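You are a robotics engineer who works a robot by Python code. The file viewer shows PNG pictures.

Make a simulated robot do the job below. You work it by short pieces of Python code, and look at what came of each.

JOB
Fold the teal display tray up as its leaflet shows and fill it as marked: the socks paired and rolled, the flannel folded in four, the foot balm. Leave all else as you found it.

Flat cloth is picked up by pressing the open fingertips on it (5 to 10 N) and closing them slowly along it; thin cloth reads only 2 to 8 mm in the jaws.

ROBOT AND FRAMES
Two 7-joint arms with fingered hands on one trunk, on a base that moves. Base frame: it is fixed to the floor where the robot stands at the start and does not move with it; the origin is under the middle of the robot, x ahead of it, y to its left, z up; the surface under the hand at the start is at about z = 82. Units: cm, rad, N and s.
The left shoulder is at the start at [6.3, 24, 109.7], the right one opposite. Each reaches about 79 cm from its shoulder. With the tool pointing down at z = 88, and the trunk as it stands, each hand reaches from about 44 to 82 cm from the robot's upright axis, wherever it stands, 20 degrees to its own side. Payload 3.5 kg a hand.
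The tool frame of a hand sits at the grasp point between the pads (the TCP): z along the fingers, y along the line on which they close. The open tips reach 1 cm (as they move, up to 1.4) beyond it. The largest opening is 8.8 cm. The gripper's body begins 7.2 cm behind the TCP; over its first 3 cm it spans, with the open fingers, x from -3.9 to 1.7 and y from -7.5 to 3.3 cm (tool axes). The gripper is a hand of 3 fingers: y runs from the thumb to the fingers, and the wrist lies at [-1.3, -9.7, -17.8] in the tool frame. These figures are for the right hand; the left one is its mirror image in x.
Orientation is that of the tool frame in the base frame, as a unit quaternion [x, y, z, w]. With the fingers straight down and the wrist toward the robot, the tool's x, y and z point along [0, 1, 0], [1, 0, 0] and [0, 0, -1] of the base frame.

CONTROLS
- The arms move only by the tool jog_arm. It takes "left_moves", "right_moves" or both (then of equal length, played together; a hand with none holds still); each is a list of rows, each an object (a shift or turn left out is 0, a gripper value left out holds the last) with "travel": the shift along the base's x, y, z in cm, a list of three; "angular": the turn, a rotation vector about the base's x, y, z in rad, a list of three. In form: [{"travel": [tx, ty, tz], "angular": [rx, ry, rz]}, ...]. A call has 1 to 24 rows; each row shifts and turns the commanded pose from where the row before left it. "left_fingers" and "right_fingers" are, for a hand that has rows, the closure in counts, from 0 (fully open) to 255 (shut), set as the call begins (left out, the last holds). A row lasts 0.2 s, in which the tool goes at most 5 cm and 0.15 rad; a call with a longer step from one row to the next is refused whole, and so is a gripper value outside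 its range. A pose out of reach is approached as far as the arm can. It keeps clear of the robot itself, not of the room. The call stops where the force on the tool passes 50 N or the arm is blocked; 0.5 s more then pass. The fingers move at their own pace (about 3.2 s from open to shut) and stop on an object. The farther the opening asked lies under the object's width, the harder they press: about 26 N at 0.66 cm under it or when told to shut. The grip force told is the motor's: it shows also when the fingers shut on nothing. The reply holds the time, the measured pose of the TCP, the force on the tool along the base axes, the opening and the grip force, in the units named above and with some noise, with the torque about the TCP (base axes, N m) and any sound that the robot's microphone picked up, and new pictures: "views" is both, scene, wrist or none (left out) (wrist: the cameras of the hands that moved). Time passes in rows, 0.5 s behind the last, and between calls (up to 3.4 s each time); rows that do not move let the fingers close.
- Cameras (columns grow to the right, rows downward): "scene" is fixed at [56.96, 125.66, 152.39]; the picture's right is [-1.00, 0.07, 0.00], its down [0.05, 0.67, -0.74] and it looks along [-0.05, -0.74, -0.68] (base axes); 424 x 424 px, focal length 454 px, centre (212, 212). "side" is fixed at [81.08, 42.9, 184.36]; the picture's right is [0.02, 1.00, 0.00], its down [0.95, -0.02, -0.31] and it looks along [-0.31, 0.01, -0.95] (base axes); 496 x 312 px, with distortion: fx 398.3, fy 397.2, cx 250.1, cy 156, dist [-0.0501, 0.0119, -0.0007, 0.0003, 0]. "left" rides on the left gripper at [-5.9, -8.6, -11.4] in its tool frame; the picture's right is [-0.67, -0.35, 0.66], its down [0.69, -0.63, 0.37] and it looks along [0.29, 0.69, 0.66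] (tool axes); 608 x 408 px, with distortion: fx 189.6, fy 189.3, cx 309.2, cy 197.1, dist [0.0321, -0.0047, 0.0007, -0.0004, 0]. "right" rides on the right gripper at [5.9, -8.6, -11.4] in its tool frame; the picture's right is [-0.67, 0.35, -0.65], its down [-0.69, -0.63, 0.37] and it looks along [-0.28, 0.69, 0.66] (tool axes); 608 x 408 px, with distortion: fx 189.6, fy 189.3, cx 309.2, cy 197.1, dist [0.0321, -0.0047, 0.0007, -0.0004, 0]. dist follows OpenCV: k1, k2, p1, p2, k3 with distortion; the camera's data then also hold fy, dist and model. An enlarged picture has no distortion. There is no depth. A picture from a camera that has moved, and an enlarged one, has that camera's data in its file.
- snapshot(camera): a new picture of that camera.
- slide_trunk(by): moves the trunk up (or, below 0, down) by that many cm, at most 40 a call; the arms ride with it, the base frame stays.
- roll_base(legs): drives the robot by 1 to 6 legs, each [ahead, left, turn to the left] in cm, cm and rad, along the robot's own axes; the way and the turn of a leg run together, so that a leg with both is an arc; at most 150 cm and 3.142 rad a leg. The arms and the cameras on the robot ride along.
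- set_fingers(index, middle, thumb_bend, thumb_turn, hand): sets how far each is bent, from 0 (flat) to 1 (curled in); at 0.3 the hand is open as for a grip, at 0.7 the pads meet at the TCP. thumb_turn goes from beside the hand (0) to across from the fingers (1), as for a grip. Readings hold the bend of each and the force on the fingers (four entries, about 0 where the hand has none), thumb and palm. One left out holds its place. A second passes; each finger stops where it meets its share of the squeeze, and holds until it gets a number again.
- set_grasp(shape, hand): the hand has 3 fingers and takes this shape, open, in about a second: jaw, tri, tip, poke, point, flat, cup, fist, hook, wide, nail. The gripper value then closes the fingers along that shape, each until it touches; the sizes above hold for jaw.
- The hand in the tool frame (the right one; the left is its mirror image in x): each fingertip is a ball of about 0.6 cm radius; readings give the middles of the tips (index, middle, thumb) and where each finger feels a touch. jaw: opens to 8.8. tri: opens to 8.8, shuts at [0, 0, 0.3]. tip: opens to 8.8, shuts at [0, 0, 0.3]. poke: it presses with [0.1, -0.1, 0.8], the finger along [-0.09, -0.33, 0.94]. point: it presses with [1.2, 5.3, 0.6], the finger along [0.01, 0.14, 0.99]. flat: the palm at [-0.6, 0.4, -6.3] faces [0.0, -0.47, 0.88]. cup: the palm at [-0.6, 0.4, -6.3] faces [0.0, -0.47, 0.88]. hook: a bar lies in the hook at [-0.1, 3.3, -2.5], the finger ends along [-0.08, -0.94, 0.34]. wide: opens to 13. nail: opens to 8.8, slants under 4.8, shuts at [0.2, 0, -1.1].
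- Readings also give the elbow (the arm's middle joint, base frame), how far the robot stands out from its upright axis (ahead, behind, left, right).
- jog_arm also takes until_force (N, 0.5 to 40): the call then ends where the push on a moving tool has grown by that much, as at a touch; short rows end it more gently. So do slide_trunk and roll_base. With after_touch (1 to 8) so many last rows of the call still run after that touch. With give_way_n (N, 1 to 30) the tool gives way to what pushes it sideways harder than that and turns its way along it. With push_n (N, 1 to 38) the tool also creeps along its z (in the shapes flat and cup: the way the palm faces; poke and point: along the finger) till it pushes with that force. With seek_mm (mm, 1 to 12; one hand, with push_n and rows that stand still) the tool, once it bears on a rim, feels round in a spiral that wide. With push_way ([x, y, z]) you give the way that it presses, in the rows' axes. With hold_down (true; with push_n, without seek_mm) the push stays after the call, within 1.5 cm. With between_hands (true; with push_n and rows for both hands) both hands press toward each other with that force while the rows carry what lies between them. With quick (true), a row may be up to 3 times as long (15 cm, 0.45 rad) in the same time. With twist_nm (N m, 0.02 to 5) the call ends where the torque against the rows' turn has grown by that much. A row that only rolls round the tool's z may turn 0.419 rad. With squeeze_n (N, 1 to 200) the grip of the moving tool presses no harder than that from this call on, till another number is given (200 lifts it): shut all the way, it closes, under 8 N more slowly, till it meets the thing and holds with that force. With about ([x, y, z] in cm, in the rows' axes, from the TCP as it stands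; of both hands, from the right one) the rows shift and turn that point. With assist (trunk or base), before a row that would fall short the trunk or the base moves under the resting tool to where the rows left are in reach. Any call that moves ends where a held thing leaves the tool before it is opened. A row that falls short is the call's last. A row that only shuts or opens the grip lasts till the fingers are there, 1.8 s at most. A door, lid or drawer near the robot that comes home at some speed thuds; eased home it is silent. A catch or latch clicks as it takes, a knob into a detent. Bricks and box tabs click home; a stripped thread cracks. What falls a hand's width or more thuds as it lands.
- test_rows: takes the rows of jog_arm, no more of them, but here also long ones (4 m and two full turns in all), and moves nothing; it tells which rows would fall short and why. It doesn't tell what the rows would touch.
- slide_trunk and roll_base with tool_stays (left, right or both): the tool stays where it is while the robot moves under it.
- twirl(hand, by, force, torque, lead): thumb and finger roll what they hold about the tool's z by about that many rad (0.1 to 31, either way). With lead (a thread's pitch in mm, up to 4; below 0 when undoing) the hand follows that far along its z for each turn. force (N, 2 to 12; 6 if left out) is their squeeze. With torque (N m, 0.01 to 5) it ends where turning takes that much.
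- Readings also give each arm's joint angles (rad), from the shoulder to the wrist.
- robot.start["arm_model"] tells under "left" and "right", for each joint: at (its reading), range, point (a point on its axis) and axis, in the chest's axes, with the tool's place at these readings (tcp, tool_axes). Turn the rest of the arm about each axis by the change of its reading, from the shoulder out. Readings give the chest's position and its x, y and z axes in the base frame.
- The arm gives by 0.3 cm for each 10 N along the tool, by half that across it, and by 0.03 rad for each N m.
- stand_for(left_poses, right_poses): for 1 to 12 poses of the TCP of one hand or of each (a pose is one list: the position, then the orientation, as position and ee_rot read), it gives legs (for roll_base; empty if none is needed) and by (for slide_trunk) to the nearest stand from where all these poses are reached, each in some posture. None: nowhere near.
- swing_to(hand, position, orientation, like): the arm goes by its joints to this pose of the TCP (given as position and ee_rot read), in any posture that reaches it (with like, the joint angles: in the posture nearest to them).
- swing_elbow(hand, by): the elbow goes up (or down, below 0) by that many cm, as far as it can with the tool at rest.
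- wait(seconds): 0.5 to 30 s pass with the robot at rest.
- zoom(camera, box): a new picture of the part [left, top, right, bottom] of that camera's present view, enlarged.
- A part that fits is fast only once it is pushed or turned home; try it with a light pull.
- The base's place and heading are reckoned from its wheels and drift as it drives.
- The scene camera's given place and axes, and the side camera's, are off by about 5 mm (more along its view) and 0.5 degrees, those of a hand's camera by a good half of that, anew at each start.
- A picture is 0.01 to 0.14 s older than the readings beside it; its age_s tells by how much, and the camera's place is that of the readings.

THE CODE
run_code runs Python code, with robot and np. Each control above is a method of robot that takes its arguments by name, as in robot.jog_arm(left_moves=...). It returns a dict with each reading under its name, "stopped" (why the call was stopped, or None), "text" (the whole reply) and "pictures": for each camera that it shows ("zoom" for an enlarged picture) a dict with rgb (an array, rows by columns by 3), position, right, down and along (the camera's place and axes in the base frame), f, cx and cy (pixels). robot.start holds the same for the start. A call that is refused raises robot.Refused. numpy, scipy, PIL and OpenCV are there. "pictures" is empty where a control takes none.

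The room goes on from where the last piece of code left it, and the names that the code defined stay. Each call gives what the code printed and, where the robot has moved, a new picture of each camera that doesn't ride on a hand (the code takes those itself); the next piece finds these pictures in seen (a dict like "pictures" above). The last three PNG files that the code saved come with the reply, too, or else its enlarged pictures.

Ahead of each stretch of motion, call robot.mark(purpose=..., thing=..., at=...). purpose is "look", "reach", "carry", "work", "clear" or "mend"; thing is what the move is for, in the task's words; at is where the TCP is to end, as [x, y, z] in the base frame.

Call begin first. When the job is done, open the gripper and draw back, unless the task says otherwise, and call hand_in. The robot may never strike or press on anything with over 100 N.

Request:
begin()

```text
The code runs in /workdir/runs/start0.
t: 0.0
left_position: [37.36, 41.86, 103.02]
left_ee_rot: [0.708, 0.707, 0.0, 0.0]
left_ft_force: [0.0, 0.0, 0.0]
left_wrist_torque: [0.0, 0.0, 0.0]
left_grip_width: 8.76
left_finger_force: 0.1
left_shape: jaw
left_bend: [0.3, 0.3, 0.3, 0.97]
left_finger forces: [0.0, 0.0, 0.0, 0.0, 0.0, 0.1]
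left_fingertips: [[-0.51, 4.89, 0.18], [0.89, 4.98, 0.29], [0.05, -4.97, 0.15]]
left_joint angles: [-0.323, 1.436, 0.997, 2.25, 2.026, -1.73, 1.037]
left_elbow: [4.1, 54.2, 108.5]
right_position: [33.88, 5.27, 101.73]
right_ee_rot: [0.707, 0.707, -0.001, 0.0]
right_ft_force: [0.0, 0.0, 0.0]
right_wrist_torque: [0.0, 0.0, 0.0]
right_grip_width: 8.76
right_finger_force: 0.1
right_shape: jaw
right_bend: [0.3, 0.3, 0.3, 0.97]
right_finger forces: [0.1, 0.1, 0.0, 0.0, 0.1, 0.0]
right_fingertips: [[0.46, 4.96, 0.18], [-0.88, 5.0, 0.35], [-0.02, -5.05, 0.07]]
right_joint angles: [2.26, 0.541, -1.375, 2.206, -2.337, 1.965, -1.625]
right_elbow: [35.2, -21.5, 127.2]
trunk travel left (down, up): [-18.1, 27.4]
robot x, y, heading: [0.16, 0.32, 0.002]
stands out: [44.0, 23.0, 61.0, 30.0]
chest position: [3.21, 0.2, 110.11]
chest axes: [[0.98, -0.0004, -0.1991], [0.0, 1.0, -0.0018], [0.1991, 0.0018, 0.98]]
at 0 s; pictures: scene, side
```

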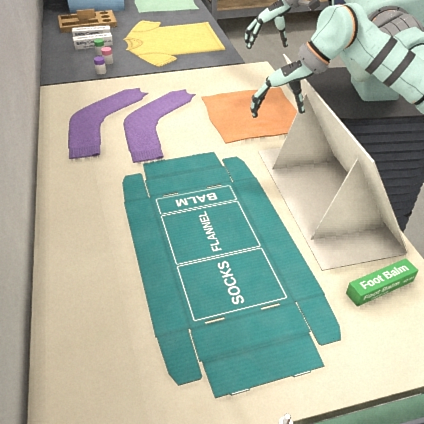

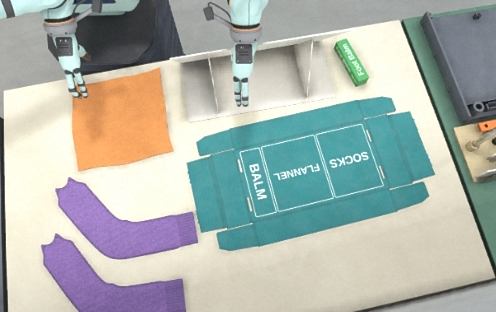

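```python
import numpy as np
from PIL import Image
print(robot.start.keys())
print(robot.start['arm_model'])
def save(p,name,scale=1):
    im=Image.fromarray(p['rgb'])
    if scale!=1: im=im.resize((int(im.width*scale),int(im.height*scale)),Image.LANCZOS)
    im.save(name)
r=robot.snapshot(camera='left'); print(r['text']); print(r['pictures'].keys())
L0=r['pictures']['left']; save(L0,'l.png',2)
r=robot.snapshot(camera='right'); R0=r['pictures']['right']; save(R0,'r.png',2)
r=robot.snapshot(camera='side'); S0=r['pictures']['side']; save(S0,'s.png',3)
print({k:v for k,v in S0.items() if k!='rgb'})
```

```text
dict_keys(['stopped', 'text', 't', 'left_position', 'left_ee_rot', 'left_ft_force', 'left_wrist_torque', 'left_grip_width', 'left_finger_force', 'left_shape', 'left_bend', 'left_finger forces', 'left_fingertips', 'left_joint angles', 'left_elbow', 'right_position', 'right_ee_rot', 'right_ft_force', 'right_wrist_torque', 'right_grip_width', 'right_finger_force', 'right_shape', 'right_bend', 'right_finger forces', 'right_fingertips', 'right_joint angles', 'right_elbow', 'trunk travel left (down, up)', 'robot x, y, heading', 'stands out', 'chest position', 'chest axes', 'pictures', 'arm_model'])
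{'left': {'at': [-0.32323, 1.43571, 0.99711, 2.2499, 2.02615, -1.73032, 1.03638], 'range': [[-1.15192, 2.96706], [-0.40143, 2.56563], [-2.56563, 2.56563], [0.03491, 2.51327], [-2.86234, 2.86234], [-2.86234, 2.86234], [-3.00197, 3.00197]], 'point': [[3.7, 17.1, 0.11], [3.07, 23.81, 0.22], [1.86, 32.7, -0.8], [1.21, 53.96, -1.34], [8.43, 52.08, 4.7], [21.48, 42.7, 15.63], [25.61, 42.71, 11.99]], 'axis': [[0.0011, -0.9548, -0.2972], [0.9489, 0.0947, -0.3009], [0.1339, -0.9846, 0.1124], [0.642, -0.0002, -0.7667], [-0.6716, 0.4824, -0.5624], [-0.8681, -0.4399, -0.23], [-0.7503, -0.0021, 0.6611]], 'slides': [False, False, False, False, False, False, False], 'tcp': [34.55, 41.48, 0.16], 'tool_axes': [[0.0004, 1.0, 0.0036], [0.9795, -0.0012, 0.2013], [0.2013, 0.0035, -0.9795]]}, 'right': {'at': [2.2602, 0.54035, -1.37602, 2.20575, -2.33717, 1.96611, -1.62455], 'range': [[-1.15192, 2.96706], [-0.40143, 2.56563], [-2.56563, 2.56563], [0.03491, 2.51327], [-2.86234, 2.86234], [-2.86234, 2.86234], [-3.00197, 3.00197]], 'point': [[3.71, -17.5, 0.05], [5.25, -23.28, 3.15], [12.0, -23.7, 9.14], [27.93, -21.78, 23.11], [26.13, -12.58, 21.1], [18.39, 3.58, 13.54], [22.51, 3.59, 9.9]], 'axis': [[-0.0004, -0.9559, 0.2938], [0.6379, -0.2265, -0.736], [0.7479, -0.0458, 0.6623], [-0.6614, 0.0338, 0.7492], [-0.3979, 0.831, -0.3888], [-0.1983, 0.0489, -0.9789], [0.749, 0.0023, -0.6626]], 'slides': [False, False, False, False, False, False, False], 'tcp': [31.43, 4.9, -1.95], 'tool_axes': [[-0.0007, 1.0, 0.0025], [0.9799, 0.0002, 0.1994], [0.1994, 0.0027, -0.9799]]}}
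taken
dict_keys(['left'])
{'position': array([ 81.08,  42.9 , 184.36]), 'right': array([0.0219, 0.9998, 0.    ]), 'down': array([ 0.951 , -0.0208, -0.3084]), 'along': array([-0.3084,  0.0068, -0.9512]), 'f': 398.3, 'cx': 250.1, 'cy': 156.0, 'fy': 397.2, 'dist': array([-0.0501,  0.0119, -0.0007,  0.0003,  0.    ]), 'model': 'radial', 'age_s': 0.038}
at 0 s; pictures: l.png, r.png, s.png
```

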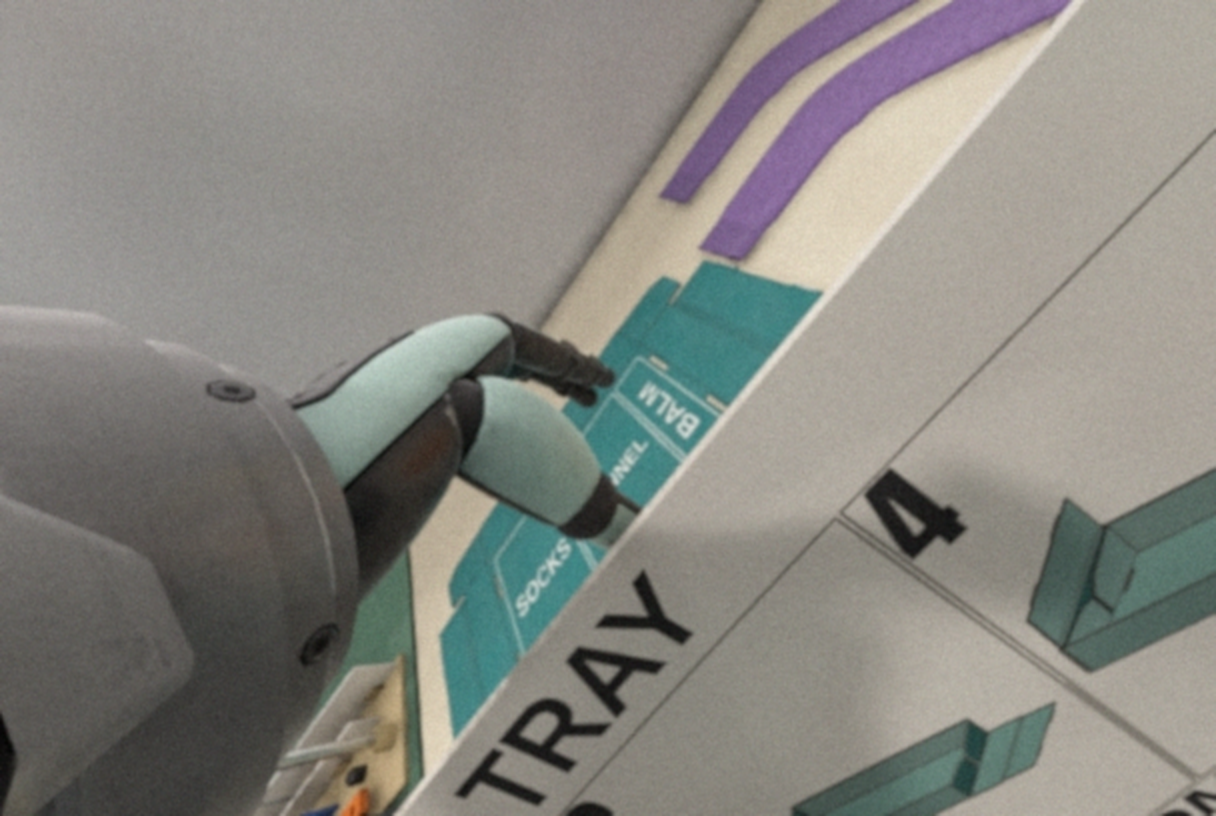

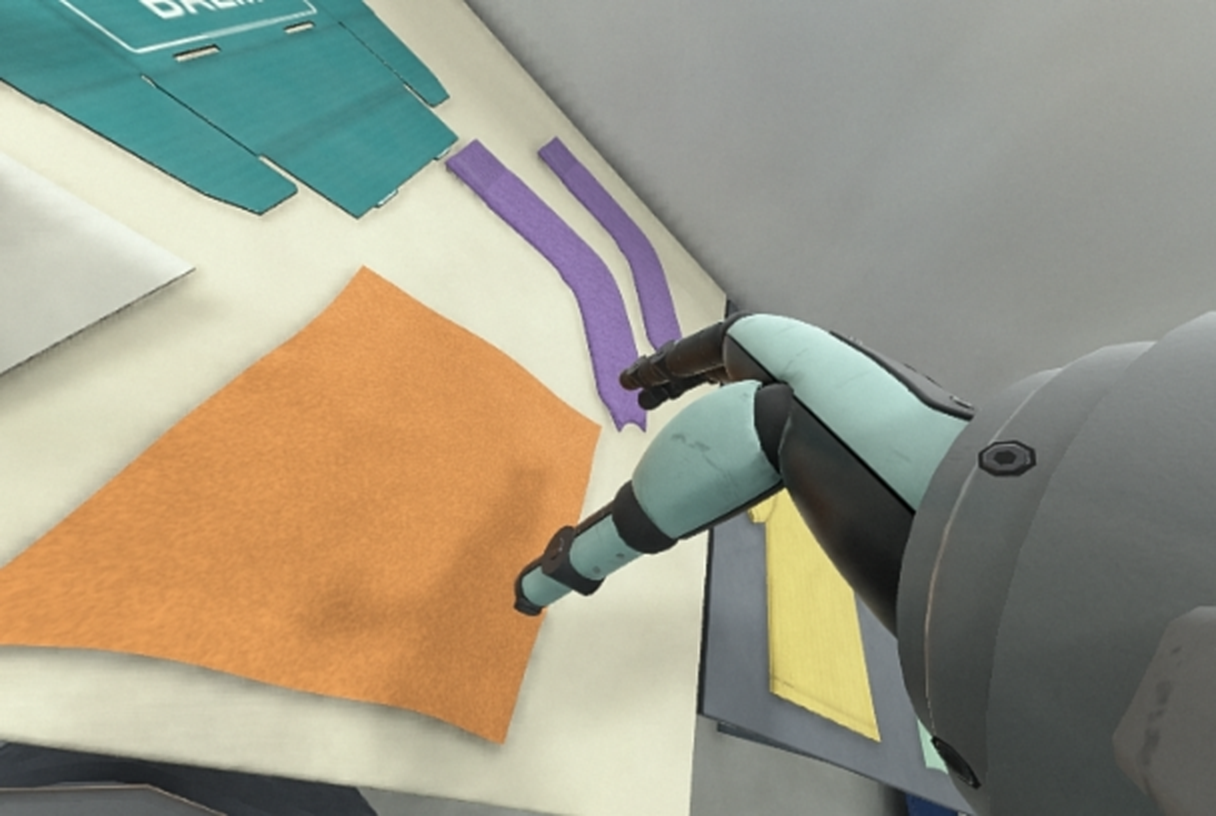

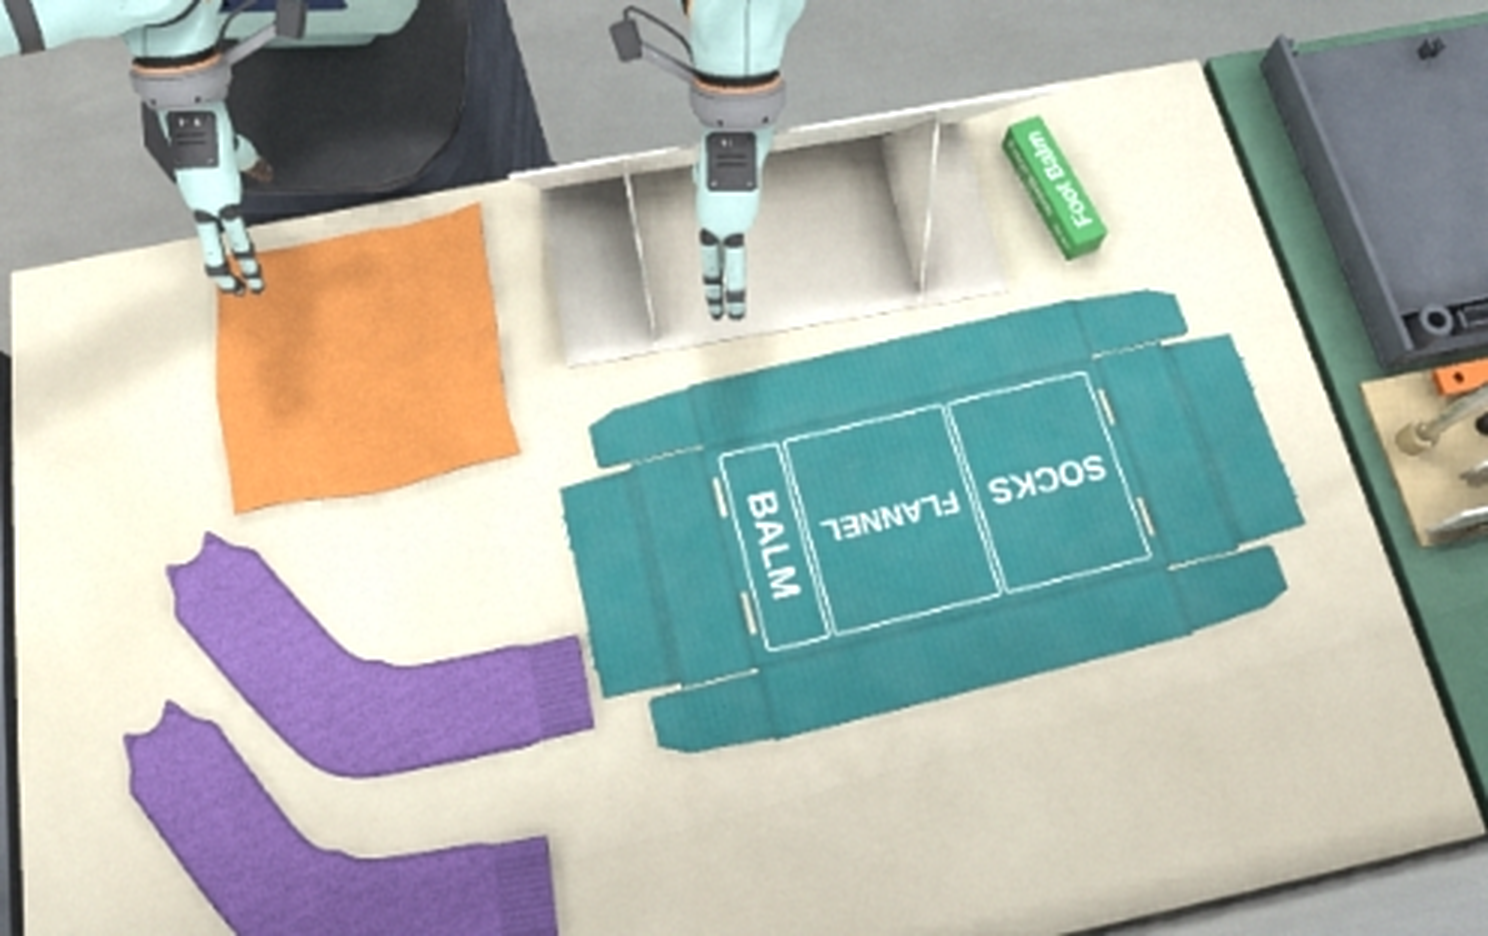

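```python
import cv2
from scipy.spatial.transform import Rotation as Rot
np.set_printoptions(precision=2,suppress=True,linewidth=150)
def ray(p,u,v):
    f=p['f']; fy=p.get('fy',f) or f
    K=np.array([[f,0,p['cx']],[0,fy,p['cy']],[0,0,1.]])
    d=p.get('dist',None)
    if d is not None and np.any(np.array(d)!=0):
        xy=cv2.undistortPointsIter(np.array([[[u,v]]],float),K,np.array(d,float),None,None,(3,50,1e-9))[0,0]
    else: xy=np.array([(u-p['cx'])/f,(v-p['cy'])/fy])
    r=np.array(p['along'])+xy[0]*np.array(p['right'])+xy[1]*np.array(p['down'])
    return np.array(p['position'],float), r/np.linalg.norm(r)
def onz(p,u,v,z=82):
    o,r=ray(p,u,v); return o+r*(z-o[2])/r[2]
def proj(p,P):
    P=np.atleast_2d(np.array(P,float))-np.array(p['position'])
    X=np.stack([P@np.array(p['right']),P@np.array(p['down']),P@np.array(p['along'])],1)
    f=p['f']; fy=p.get('fy',f) or f
    x=X[:,0]/X[:,2]; y=X[:,1]/X[:,2]
    d=p.get('dist',None)
    if d is not None:
        k1,k2,p1,p2,k3=d; r2=x*x+y*y; g=1+k1*r2+k2*r2**2+k3*r2**3
        x,y=x*g+2*p1*x*y+p2*(r2+2*x*x), y*g+p1*(r2+2*y*y)+2*p2*x*y
    return np.stack([p['cx']+f*x,p['cy']+fy*y],1)
def tri(obs):
    A=np.zeros((3,3));b=np.zeros(3);rs=[]
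    for p,u,v in obs:
        o,r=ray(p,u,v);M=np.eye(3)-np.outer(r,r);A+=M;b+=M@o;rs.append((o,M))
    X=np.linalg.solve(A,b)
    return X,[round(float(np.linalg.norm(M@(X-o))),2) for o,M in rs]
def ortho(p,x0,x1,y0,y1,z=82,s=12,grid=5,name=None):
    # top view: up = +x, left = +y
    H=int((x1-x0)*s);W=int((y1-y0)*s)
    xs=x1-(np.arange(H)+.5)/s; ys=y1-(np.arange(W)+.5)/s
    X,Y=np.meshgrid(xs,ys,indexing='ij')
    P=np.stack([X.ravel(),Y.ravel(),np.full(X.size,z)],1)
    uv=proj(p,P).astype(np.float32)
    back=((P-np.array(p['position']))@np.array(p['along']))<=0.5
    uv[back]=-100
    im=cv2.remap(p['rgb'],uv[:,0].reshape(H,W),uv[:,1].reshape(H,W),cv2.INTER_CUBIC)
    im=np.ascontiguousarray(im)
    if grid:
        ov=im.copy()
        for x in np.arange(np.ceil(x0/grid)*grid,x1,grid):
            r=int((x1-x)*s);cv2.line(ov,(0,r),(W,r),(255,0,0),1);cv2.putText(im,'%g'%x,(2,r-2),0,0.4,(0,0,255),1);cv2.putText(ov,'%g'%x,(2,r-2),0,0.4,(0,0,255),1)
        for y in np.arange(np.ceil(y0/grid)*grid,y1,grid):
            c=int((y1-y)*s);cv2.line(ov,(c,0),(c,H),(255,0,0),1);cv2.putText(im,'%g'%y,(c+2,12),0,0.4,(0,0,255),1);cv2.putText(ov,'%g'%y,(c+2,12),0,0.4,(0,0,255),1)
        im=cv2.addWeighted(im,0.75,ov,0.25,0)
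    if name: Image.fromarray(im).save(name)
    return im
C0=robot.snapshot(camera='scene')['pictures']['scene']
ortho(S0,15,105,-20,105,name='o1.png',s=11)
ortho(C0,15,105,-20,105,name='o2.png',s=11)
save(C0,'c.png',3)
```

```text
at 0 s; pictures: o1.png, o2.png, c.png
```

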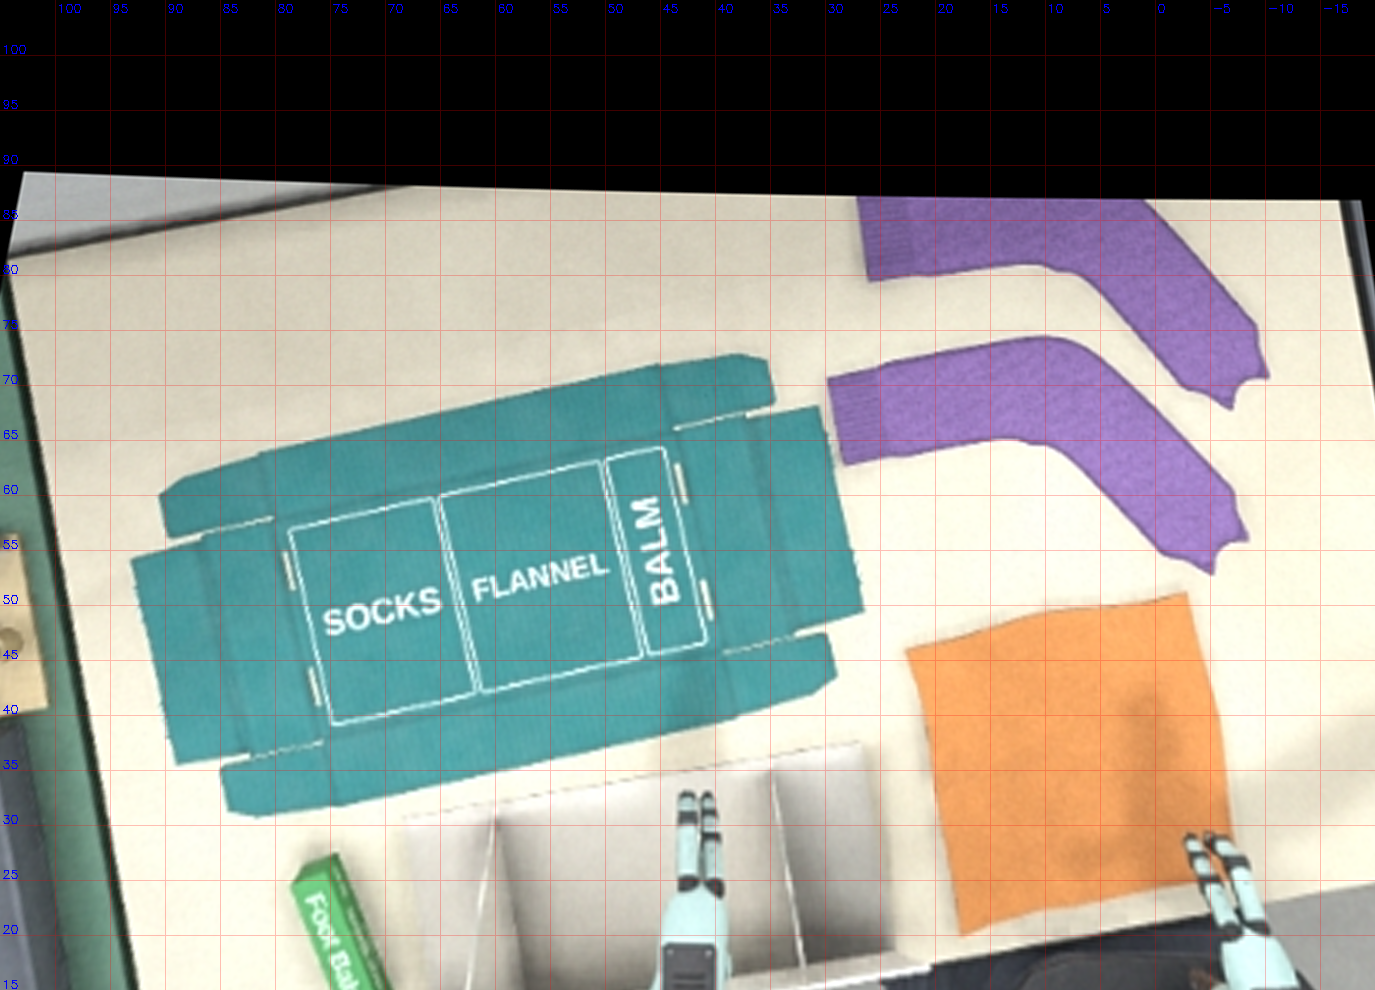

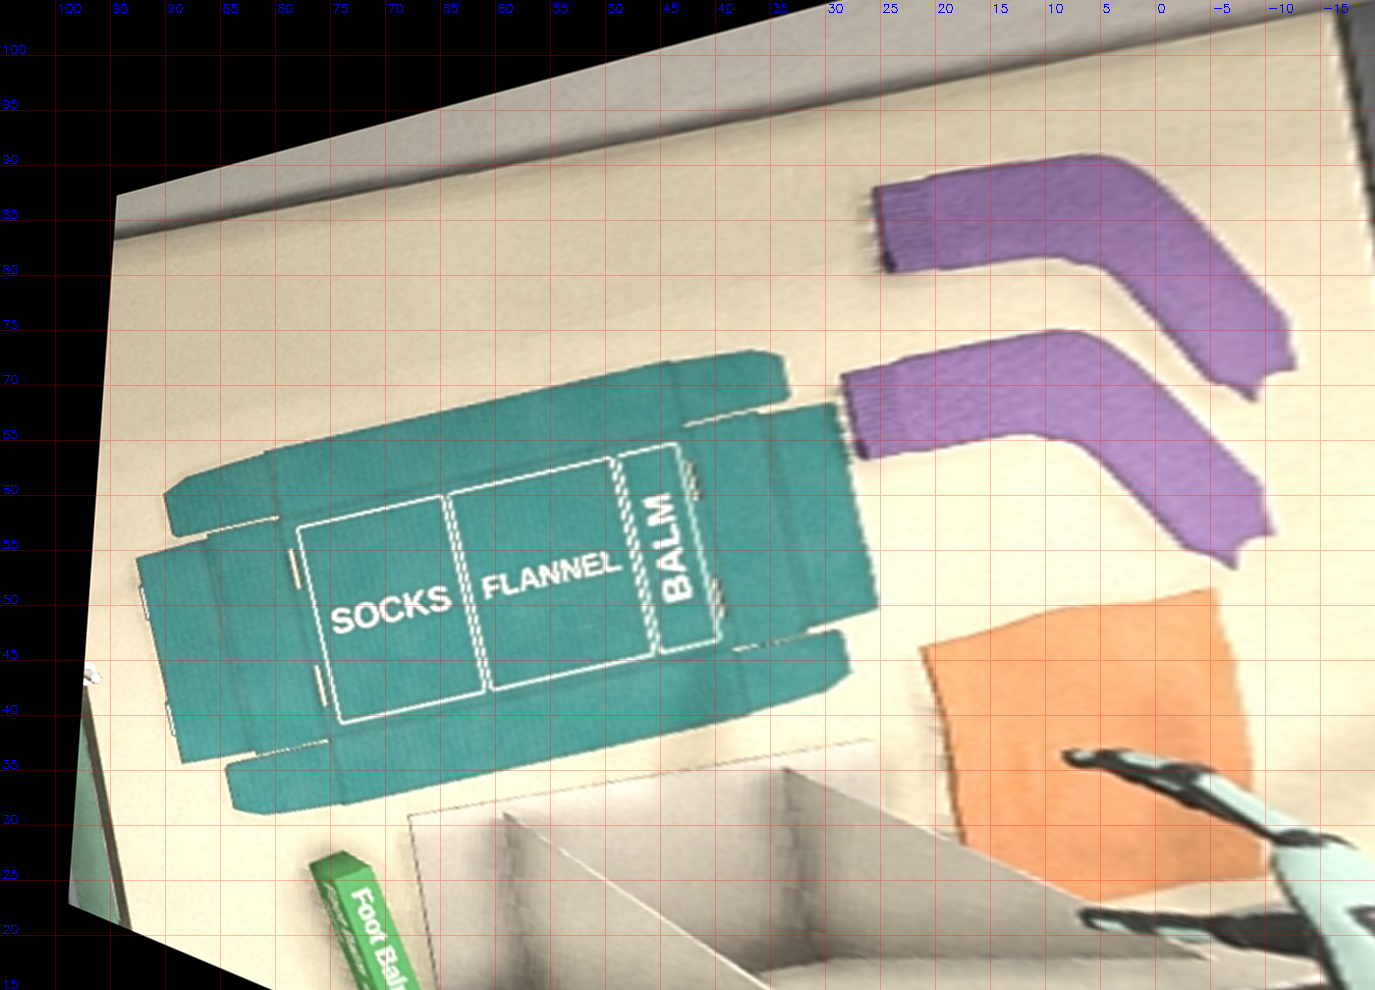

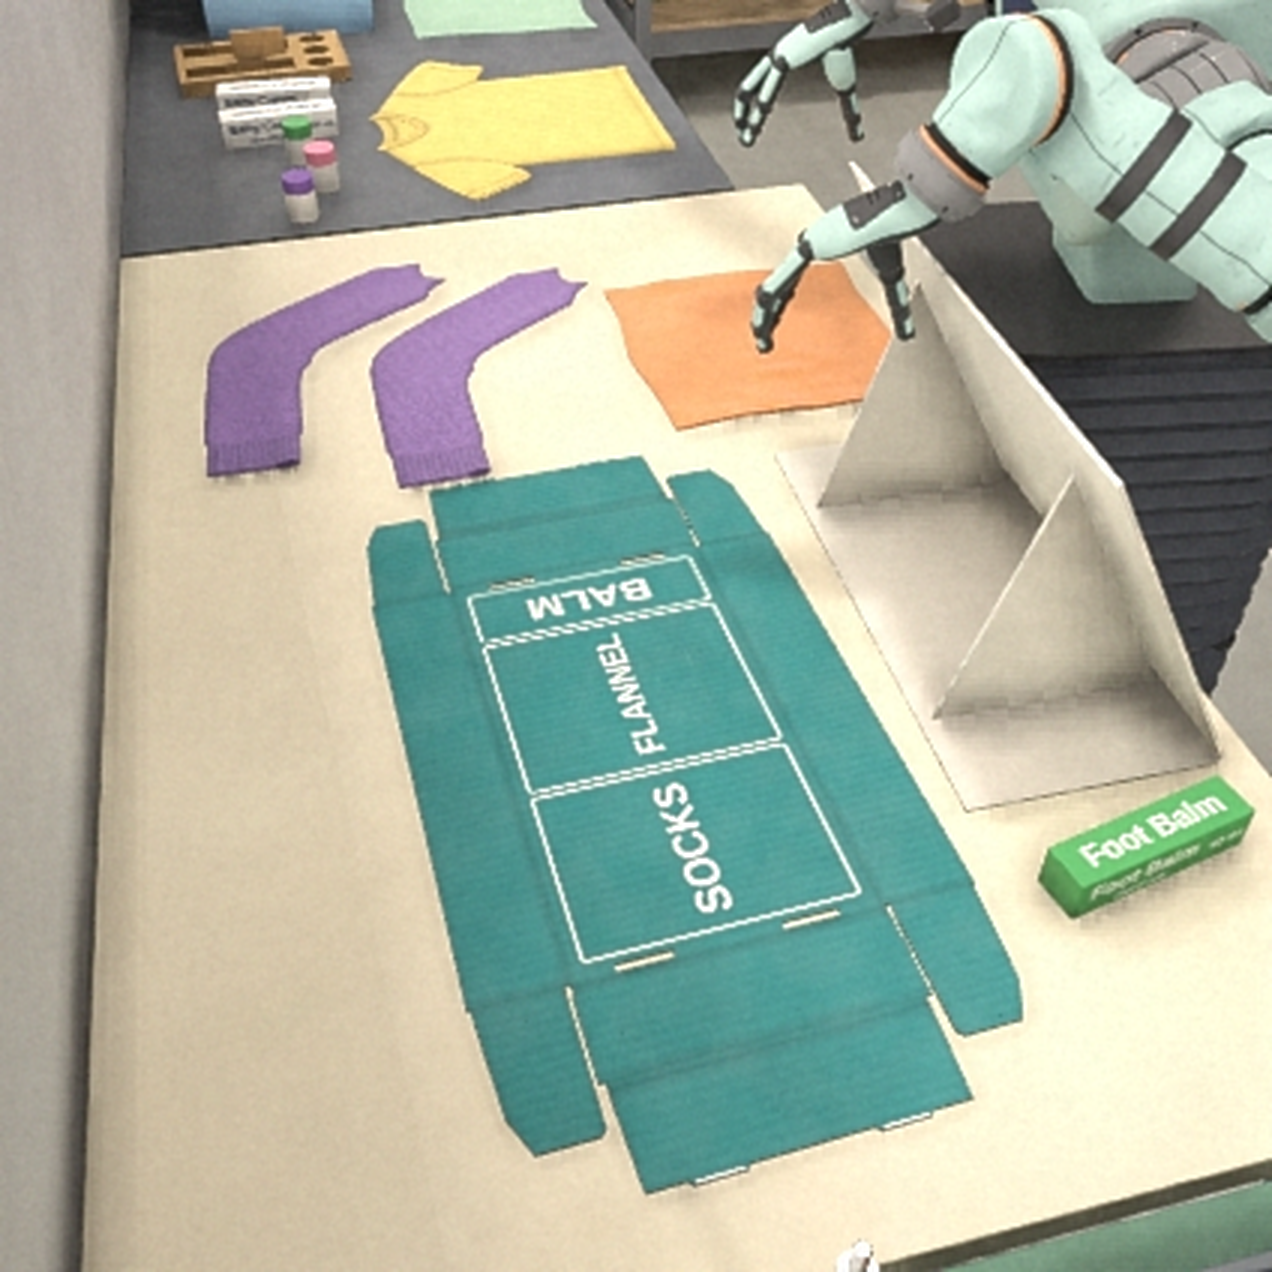

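```python
def t3(c,s): return tri([(C0,c[0]/3-.33,c[1]/3-.33),(S0,s[0]/3-.33,s[1]/3-.33)])
print('top R',t3((852,162),(510,175)))
print('top L',t3((1125,487),(1060,90)))
print('base R front',t3((778,455),(570,366)))
print('base L front',t3((968,811),(1006,292)))
print('gus L top',t3((1075,475),(938,115)))
print('gus R top',t3((917,285),(626,165)))
for c,s in [((584,962),(1151,556)),((859,892),(1086,373)),((691,556),(720,455)),((469,598),(768,651)),((647,1193),(1305,523)),((972,1098),(1230,335)),((642,457),(561,490)),((607,292),(235,513)),((678,428),(520,454))]:
    print(t3(c,s))
z=robot.zoom(camera='side',box=[170,90,310,260])['pictures']['zoom']; save(z,'z1.png'); print(z['rgb'].shape)
z=robot.zoom(camera='side',box=[320,80,450,230])['pictures']['zoom']; save(z,'z2.png')
z=robot.zoom(camera='scene',box=[150,270,350,410])['pictures']['zoom']; save(z,'z3.png')
```

```text
top R (array([ 33.81,  26.46, 109.1 ]), [0.06, 0.06])
top L (array([ 26.47,  67.42, 108.13]), [0.24, 0.24])
base R front (array([37.74, 27.15, 82.86]), [0.07, 0.07])
base L front (array([30.83, 68.12, 82.29]), [0.03, 0.03])
gus L top (array([ 25.28,  59.  , 102.97]), [0.02, 0.02])
gus R top (array([ 29.5 ,  34.22, 102.92]), [0.13, 0.13])
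(array([56.94, 78.53, 82.77]), [0.03, 0.03])
(array([39.51, 74.63, 82.87]), [0.03, 0.03])
(array([46.79, 40.85, 83.  ]), [0.04, 0.04])
(array([64.54, 44.69, 82.9 ]), [0.02, 0.02])
(array([54.21, 92.86, 82.58]), [0.04, 0.04])
(array([35.84, 88.74, 82.63]), [0.02, 0.02])
(array([49.74, 26.66, 82.9 ]), [0.04, 0.04])
(array([51.37, -2.21, 83.46]), [0.11, 0.11])
(array([46.3 , 22.93, 83.26]), [0.13, 0.13])
(312, 496, 3)
at 0 s; pictures: z1.png, z2.png, z3.png
```

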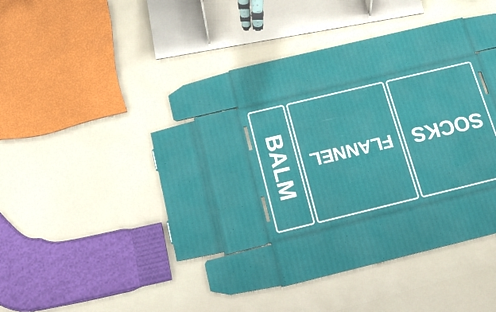

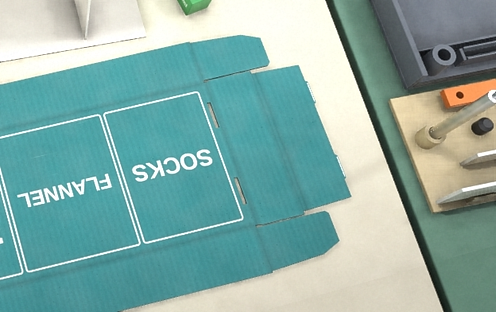

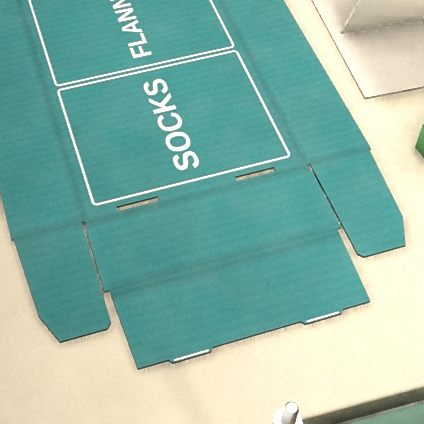

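```python
def planeview(ps,O,U,V,w,h,s=20,name=None):
    W=int(w*s);H=int(h*s)
    a,b=np.meshgrid((np.arange(W)+.5)/s,(np.arange(H)+.5)/s)
    P=np.array(O)+a.reshape(-1,1)*np.array(U)+b.reshape(-1,1)*np.array(V)
    out=np.zeros((H,W,3),np.uint8)
    for p in ps:
        uv=proj(p,P).astype(np.float32)
        D=(P-np.array(p['position'])); D/=np.linalg.norm(D,axis=1,keepdims=True)
        ok=(D@np.array(p['along'])>0.3)&(uv[:,0]>1)&(uv[:,1]>1)&(uv[:,0]<p['rgb'].shape[1]-2)&(uv[:,1]<p['rgb'].shape[0]-2)
        im=cv2.remap(p['rgb'],uv[:,0].reshape(H,W),uv[:,1].reshape(H,W),cv2.INTER_CUBIC)
        m=ok.reshape(H,W); out[m]=im[m]
    if name: Image.fromarray(out).save(name)
    return out
def zm(cam,box): return robot.zoom(camera=cam,box=[float(b) for b in box])['pictures']['zoom']
z=zm('left',[380,200,608,408]); save(z,'z1.png',2)
print({k:v for k,v in z.items() if k!='rgb'})
print(onz(C0,1222/3,762/3,82.5))
z2=zm('right',[0,0,200,250]); save(z2,'z2.png',2)
```

```text
{'position': array([ 28.84,  36.05, 114.48]), 'right': array([-0.35, -0.67, -0.66]), 'down': array([-0.63,  0.69, -0.37]), 'along': array([ 0.7 ,  0.28, -0.66]), 'f': 385.5, 'cx': -11.2, 'cy': -5.1, 'age_s': 0.047}
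[12.26 65.24 82.5 ]
at 0 s; pictures: z1.png, z2.png
```

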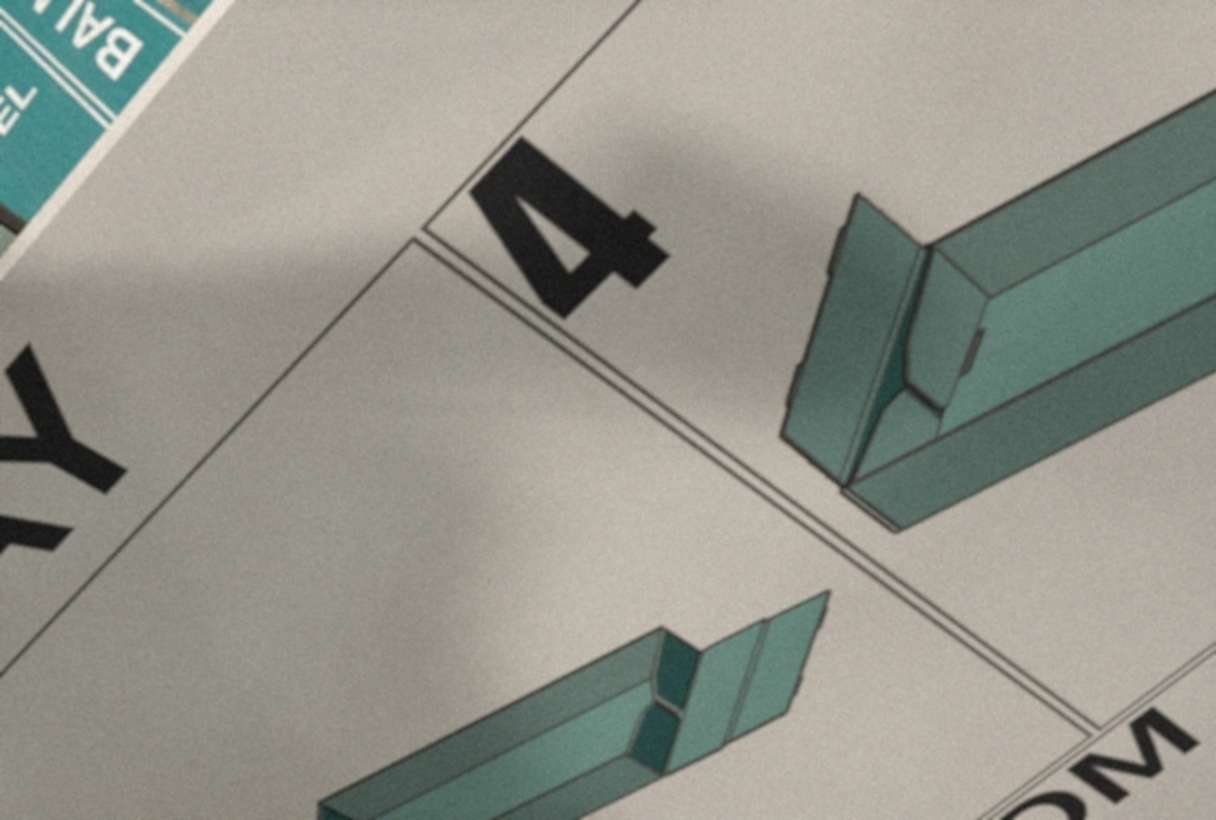

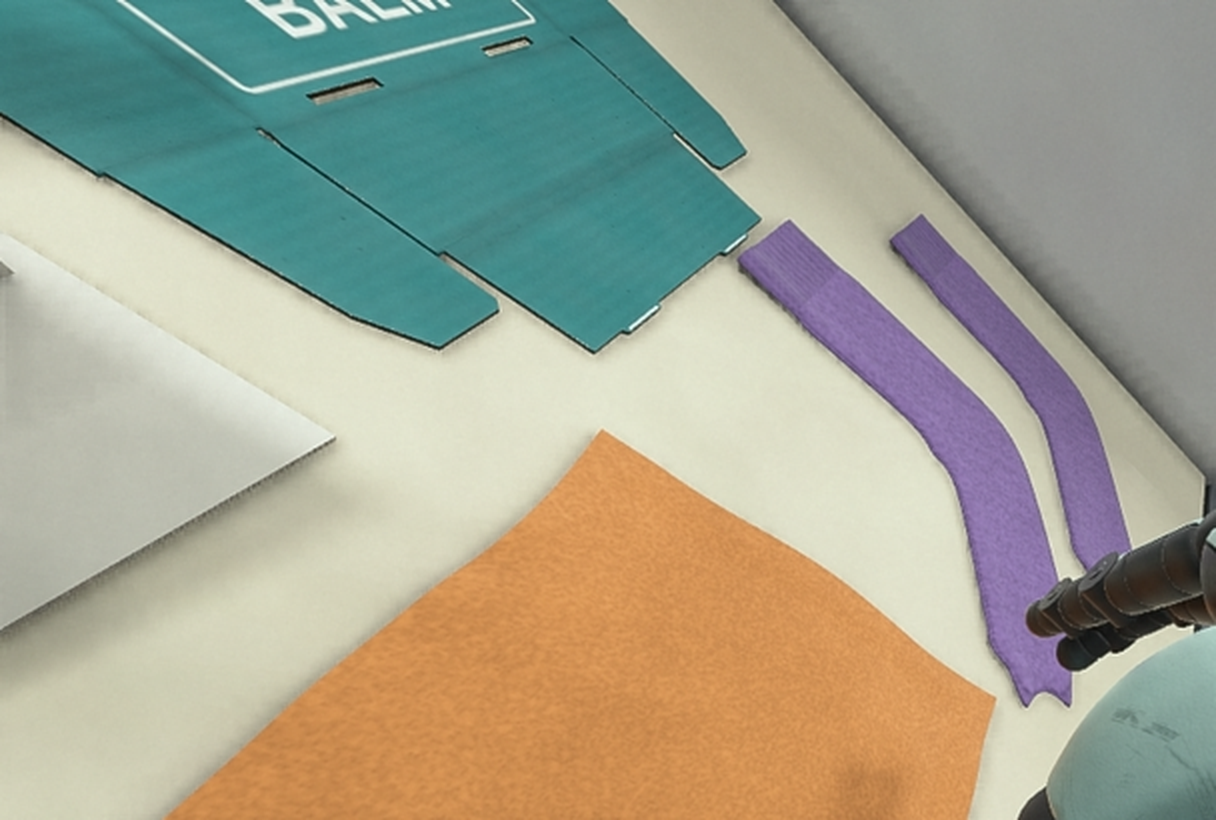

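```python
LOG=[]
def show(r,keys=None):
    LOG.append(r); global last; last=r
    print('t',r['t'],'stopped',r['stopped'])
    for h in ('left','right'):
        if h+'_position' in r:
            print(' ',h,r[h+'_position'],r[h+'_ee_rot'],'F',r[h+'_ft_force'],'w',r[h+'_grip_width'],'gf',r[h+'_finger_force'],'elb',r.get(h+'_elbow'))
    ex=[k for k in r if k not in robot.start]
    for k in ex: print('  ',k,r[k])
robot.mark(purpose='look',thing='leaflet',at=[12,61,117])
r=robot.jog_arm(left_moves=[{'travel':[1.2,0,0.8]},{'travel':[0.8,0,1.7]}]); show(r)
r=robot.slide_trunk(by=12); show(r); print(r['text'])
```

```text
t 0.9 stopped None
  left [39.41, 41.86, 105.54] [0.708, 0.706, -0.002, -0.001] F [0.2, -0.1, -0.9] w 8.76 gf 0.1 elb [6.1, 54.2, 111.2]
  right [33.88, 5.27, 101.69] [0.707, 0.707, -0.002, -0.001] F [0.1, 0.4, 0.3] w 8.76 gf 0.0 elb [35.2, -21.5, 127.2]
   left joints allow a turn about the tool's z of [1.222, -1.396]
t 3.0 stopped None
  left [39.46, 41.9, 117.38] [0.707, 0.707, -0.001, 0.001] F [-0.2, 0.3, -1.7] w 8.76 gf 0.0 elb [4.1, 53.8, 127.6]
  right [33.96, 5.3, 113.58] [0.706, 0.708, -0.004, -0.001] F [-0.6, -0.1, -2.5] w 8.76 gf 0.1 elb [28.1, -21.6, 144.4]
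t: 3.0
left_position: [39.46, 41.9, 117.38]
left_ee_rot: [0.707, 0.707, -0.001, 0.001]
left_ft_force: [-0.2, 0.3, -1.7]
left_wrist_torque: [-0.09, 0.08, -0.19]
left_grip_width: 8.76
left_finger_force: 0.0
left_shape: jaw
left_bend: [0.3, 0.3, 0.3, 0.97]
left_finger forces: [0.0, 0.0, 0.0, 0.0, 0.0, 0.1]
left_fingertips: [[-0.51, 4.89, 0.18], [0.89, 4.98, 0.29], [0.05, -4.97, 0.15]]
left_joint angles: [-0.255, 1.7, 0.67, 2.046, 1.984, -1.484, 0.944]
left_elbow: [4.1, 53.8, 127.6]
right_position: [33.96, 5.3, 113.58]
right_ee_rot: [0.706, 0.708, -0.004, -0.001]
right_ft_force: [-0.6, -0.1, -2.5]
right_wrist_torque: [-0.02, -0.24, -0.15]
right_grip_width: 8.76
right_finger_force: 0.1
right_shape: jaw
right_bend: [0.3, 0.3, 0.3, 0.97]
right_finger forces: [0.1, 0.2, 0.0, 0.0, 0.1, 0.0]
right_fingertips: [[0.46, 4.96, 0.18], [-0.88, 5.0, 0.35], [-0.02, -5.05, 0.07]]
right_joint angles: [2.311, 0.55, -1.632, 2.117, -2.112, 1.546, -1.522]
right_elbow: [28.1, -21.6, 144.4]
trunk travel left (down, up): [-30.1, 15.4]
robot x, y, heading: [0.16, 0.32, 0.002]
stands out: [46.0, 23.0, 61.0, 30.0]
chest position: [-0.84, 0.25, 122.47]
chest axes: [[0.9978, -0.0001, -0.0664], [0.0, 1.0, -0.0021], [0.0664, 0.0021, 0.9978]]
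at 3 s; pictures: scene, side
```

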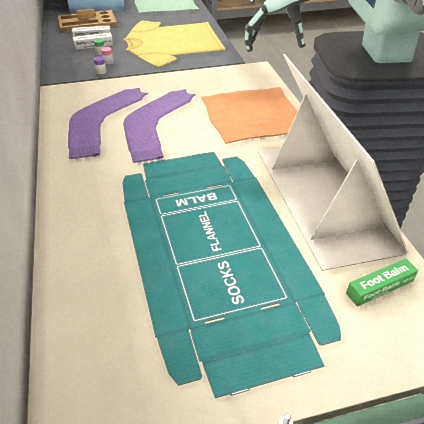

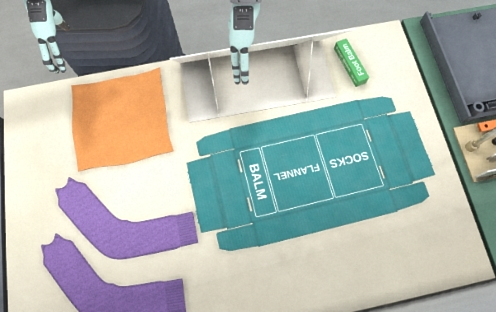

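```python
def snap(cam): return robot.snapshot(camera=cam)['pictures'][cam]
def zoomat(cam,pts,p=None,margin=6):
    p=p or snap(cam)
    uv=proj(p,pts); H,W=p['rgb'].shape[:2]
    l,t=uv.min(0)-margin; r_,b=uv.max(0)+margin
    return zm(cam,[max(l,0),max(t,0),min(r_,W),min(b,H)])
def tiles(cam,box,nx,ny):
    l,t,r_,b=box; out=[]
    for i in range(nx):
        for j in range(ny):
            w=(r_-l)/nx;h=(b-t)/ny
            out.append(zm(cam,[max(l+i*w-3,l),max(t+j*h-3,t),min(l+(i+1)*w+3,r_),min(t+(j+1)*h+3,b)]))
    return out
def topview(ps,x0,x1,y0,y1,z=82.5,s=15,grid=5,name=None,ang=0,org=(0,0)):
    # rotated frame (a ahead, b left); picture up=+a, left=+b
    c,sn=np.cos(ang),np.sin(ang); A=np.array([c,sn,0]);B=np.array([-sn,c,0])
    O=np.array([org[0],org[1],z])+A*x1+B*y1
    im=planeview(ps,O,-B,-A,y1-y0,x1-x0,s); H,W=im.shape[:2]
    if grid:
        ov=im.copy()
        for x in np.arange(np.ceil(x0/grid)*grid,x1,grid):
            r=int((x1-x)*s);cv2.line(ov,(0,r),(W,r),(255,0,0),1)
            for I in (im,ov): cv2.putText(I,'%g'%x,(2,r-2),0,0.45,(0,0,255),1)
        for y in np.arange(np.ceil(y0/grid)*grid,y1,grid):
            cc=int((y1-y)*s);cv2.line(ov,(cc,0),(cc,H),(255,0,0),1)
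            for I in (im,ov): cv2.putText(I,'%g'%y,(cc+2,12),0,0.45,(0,0,255),1)
        im=cv2.addWeighted(im,0.75,ov,0.25,0)
    if name: Image.fromarray(im).save(name)
    return im
L1=snap('left');R1=snap('right');S1=snap('side');C1=snap('scene')
save(L1,'l.png',2);save(R1,'r.png',2)
St=tiles('side',[0,0,496,312],4,4)
Ct=tiles('scene',[20,40,424,424],4,4)
topview(St,-25,25,-40,40,z=82.6,s=18,ang=0.221,org=(52,59.7),name='o1.png')
```

```text
at 3 s; pictures: l.png, r.png, o1.png
```

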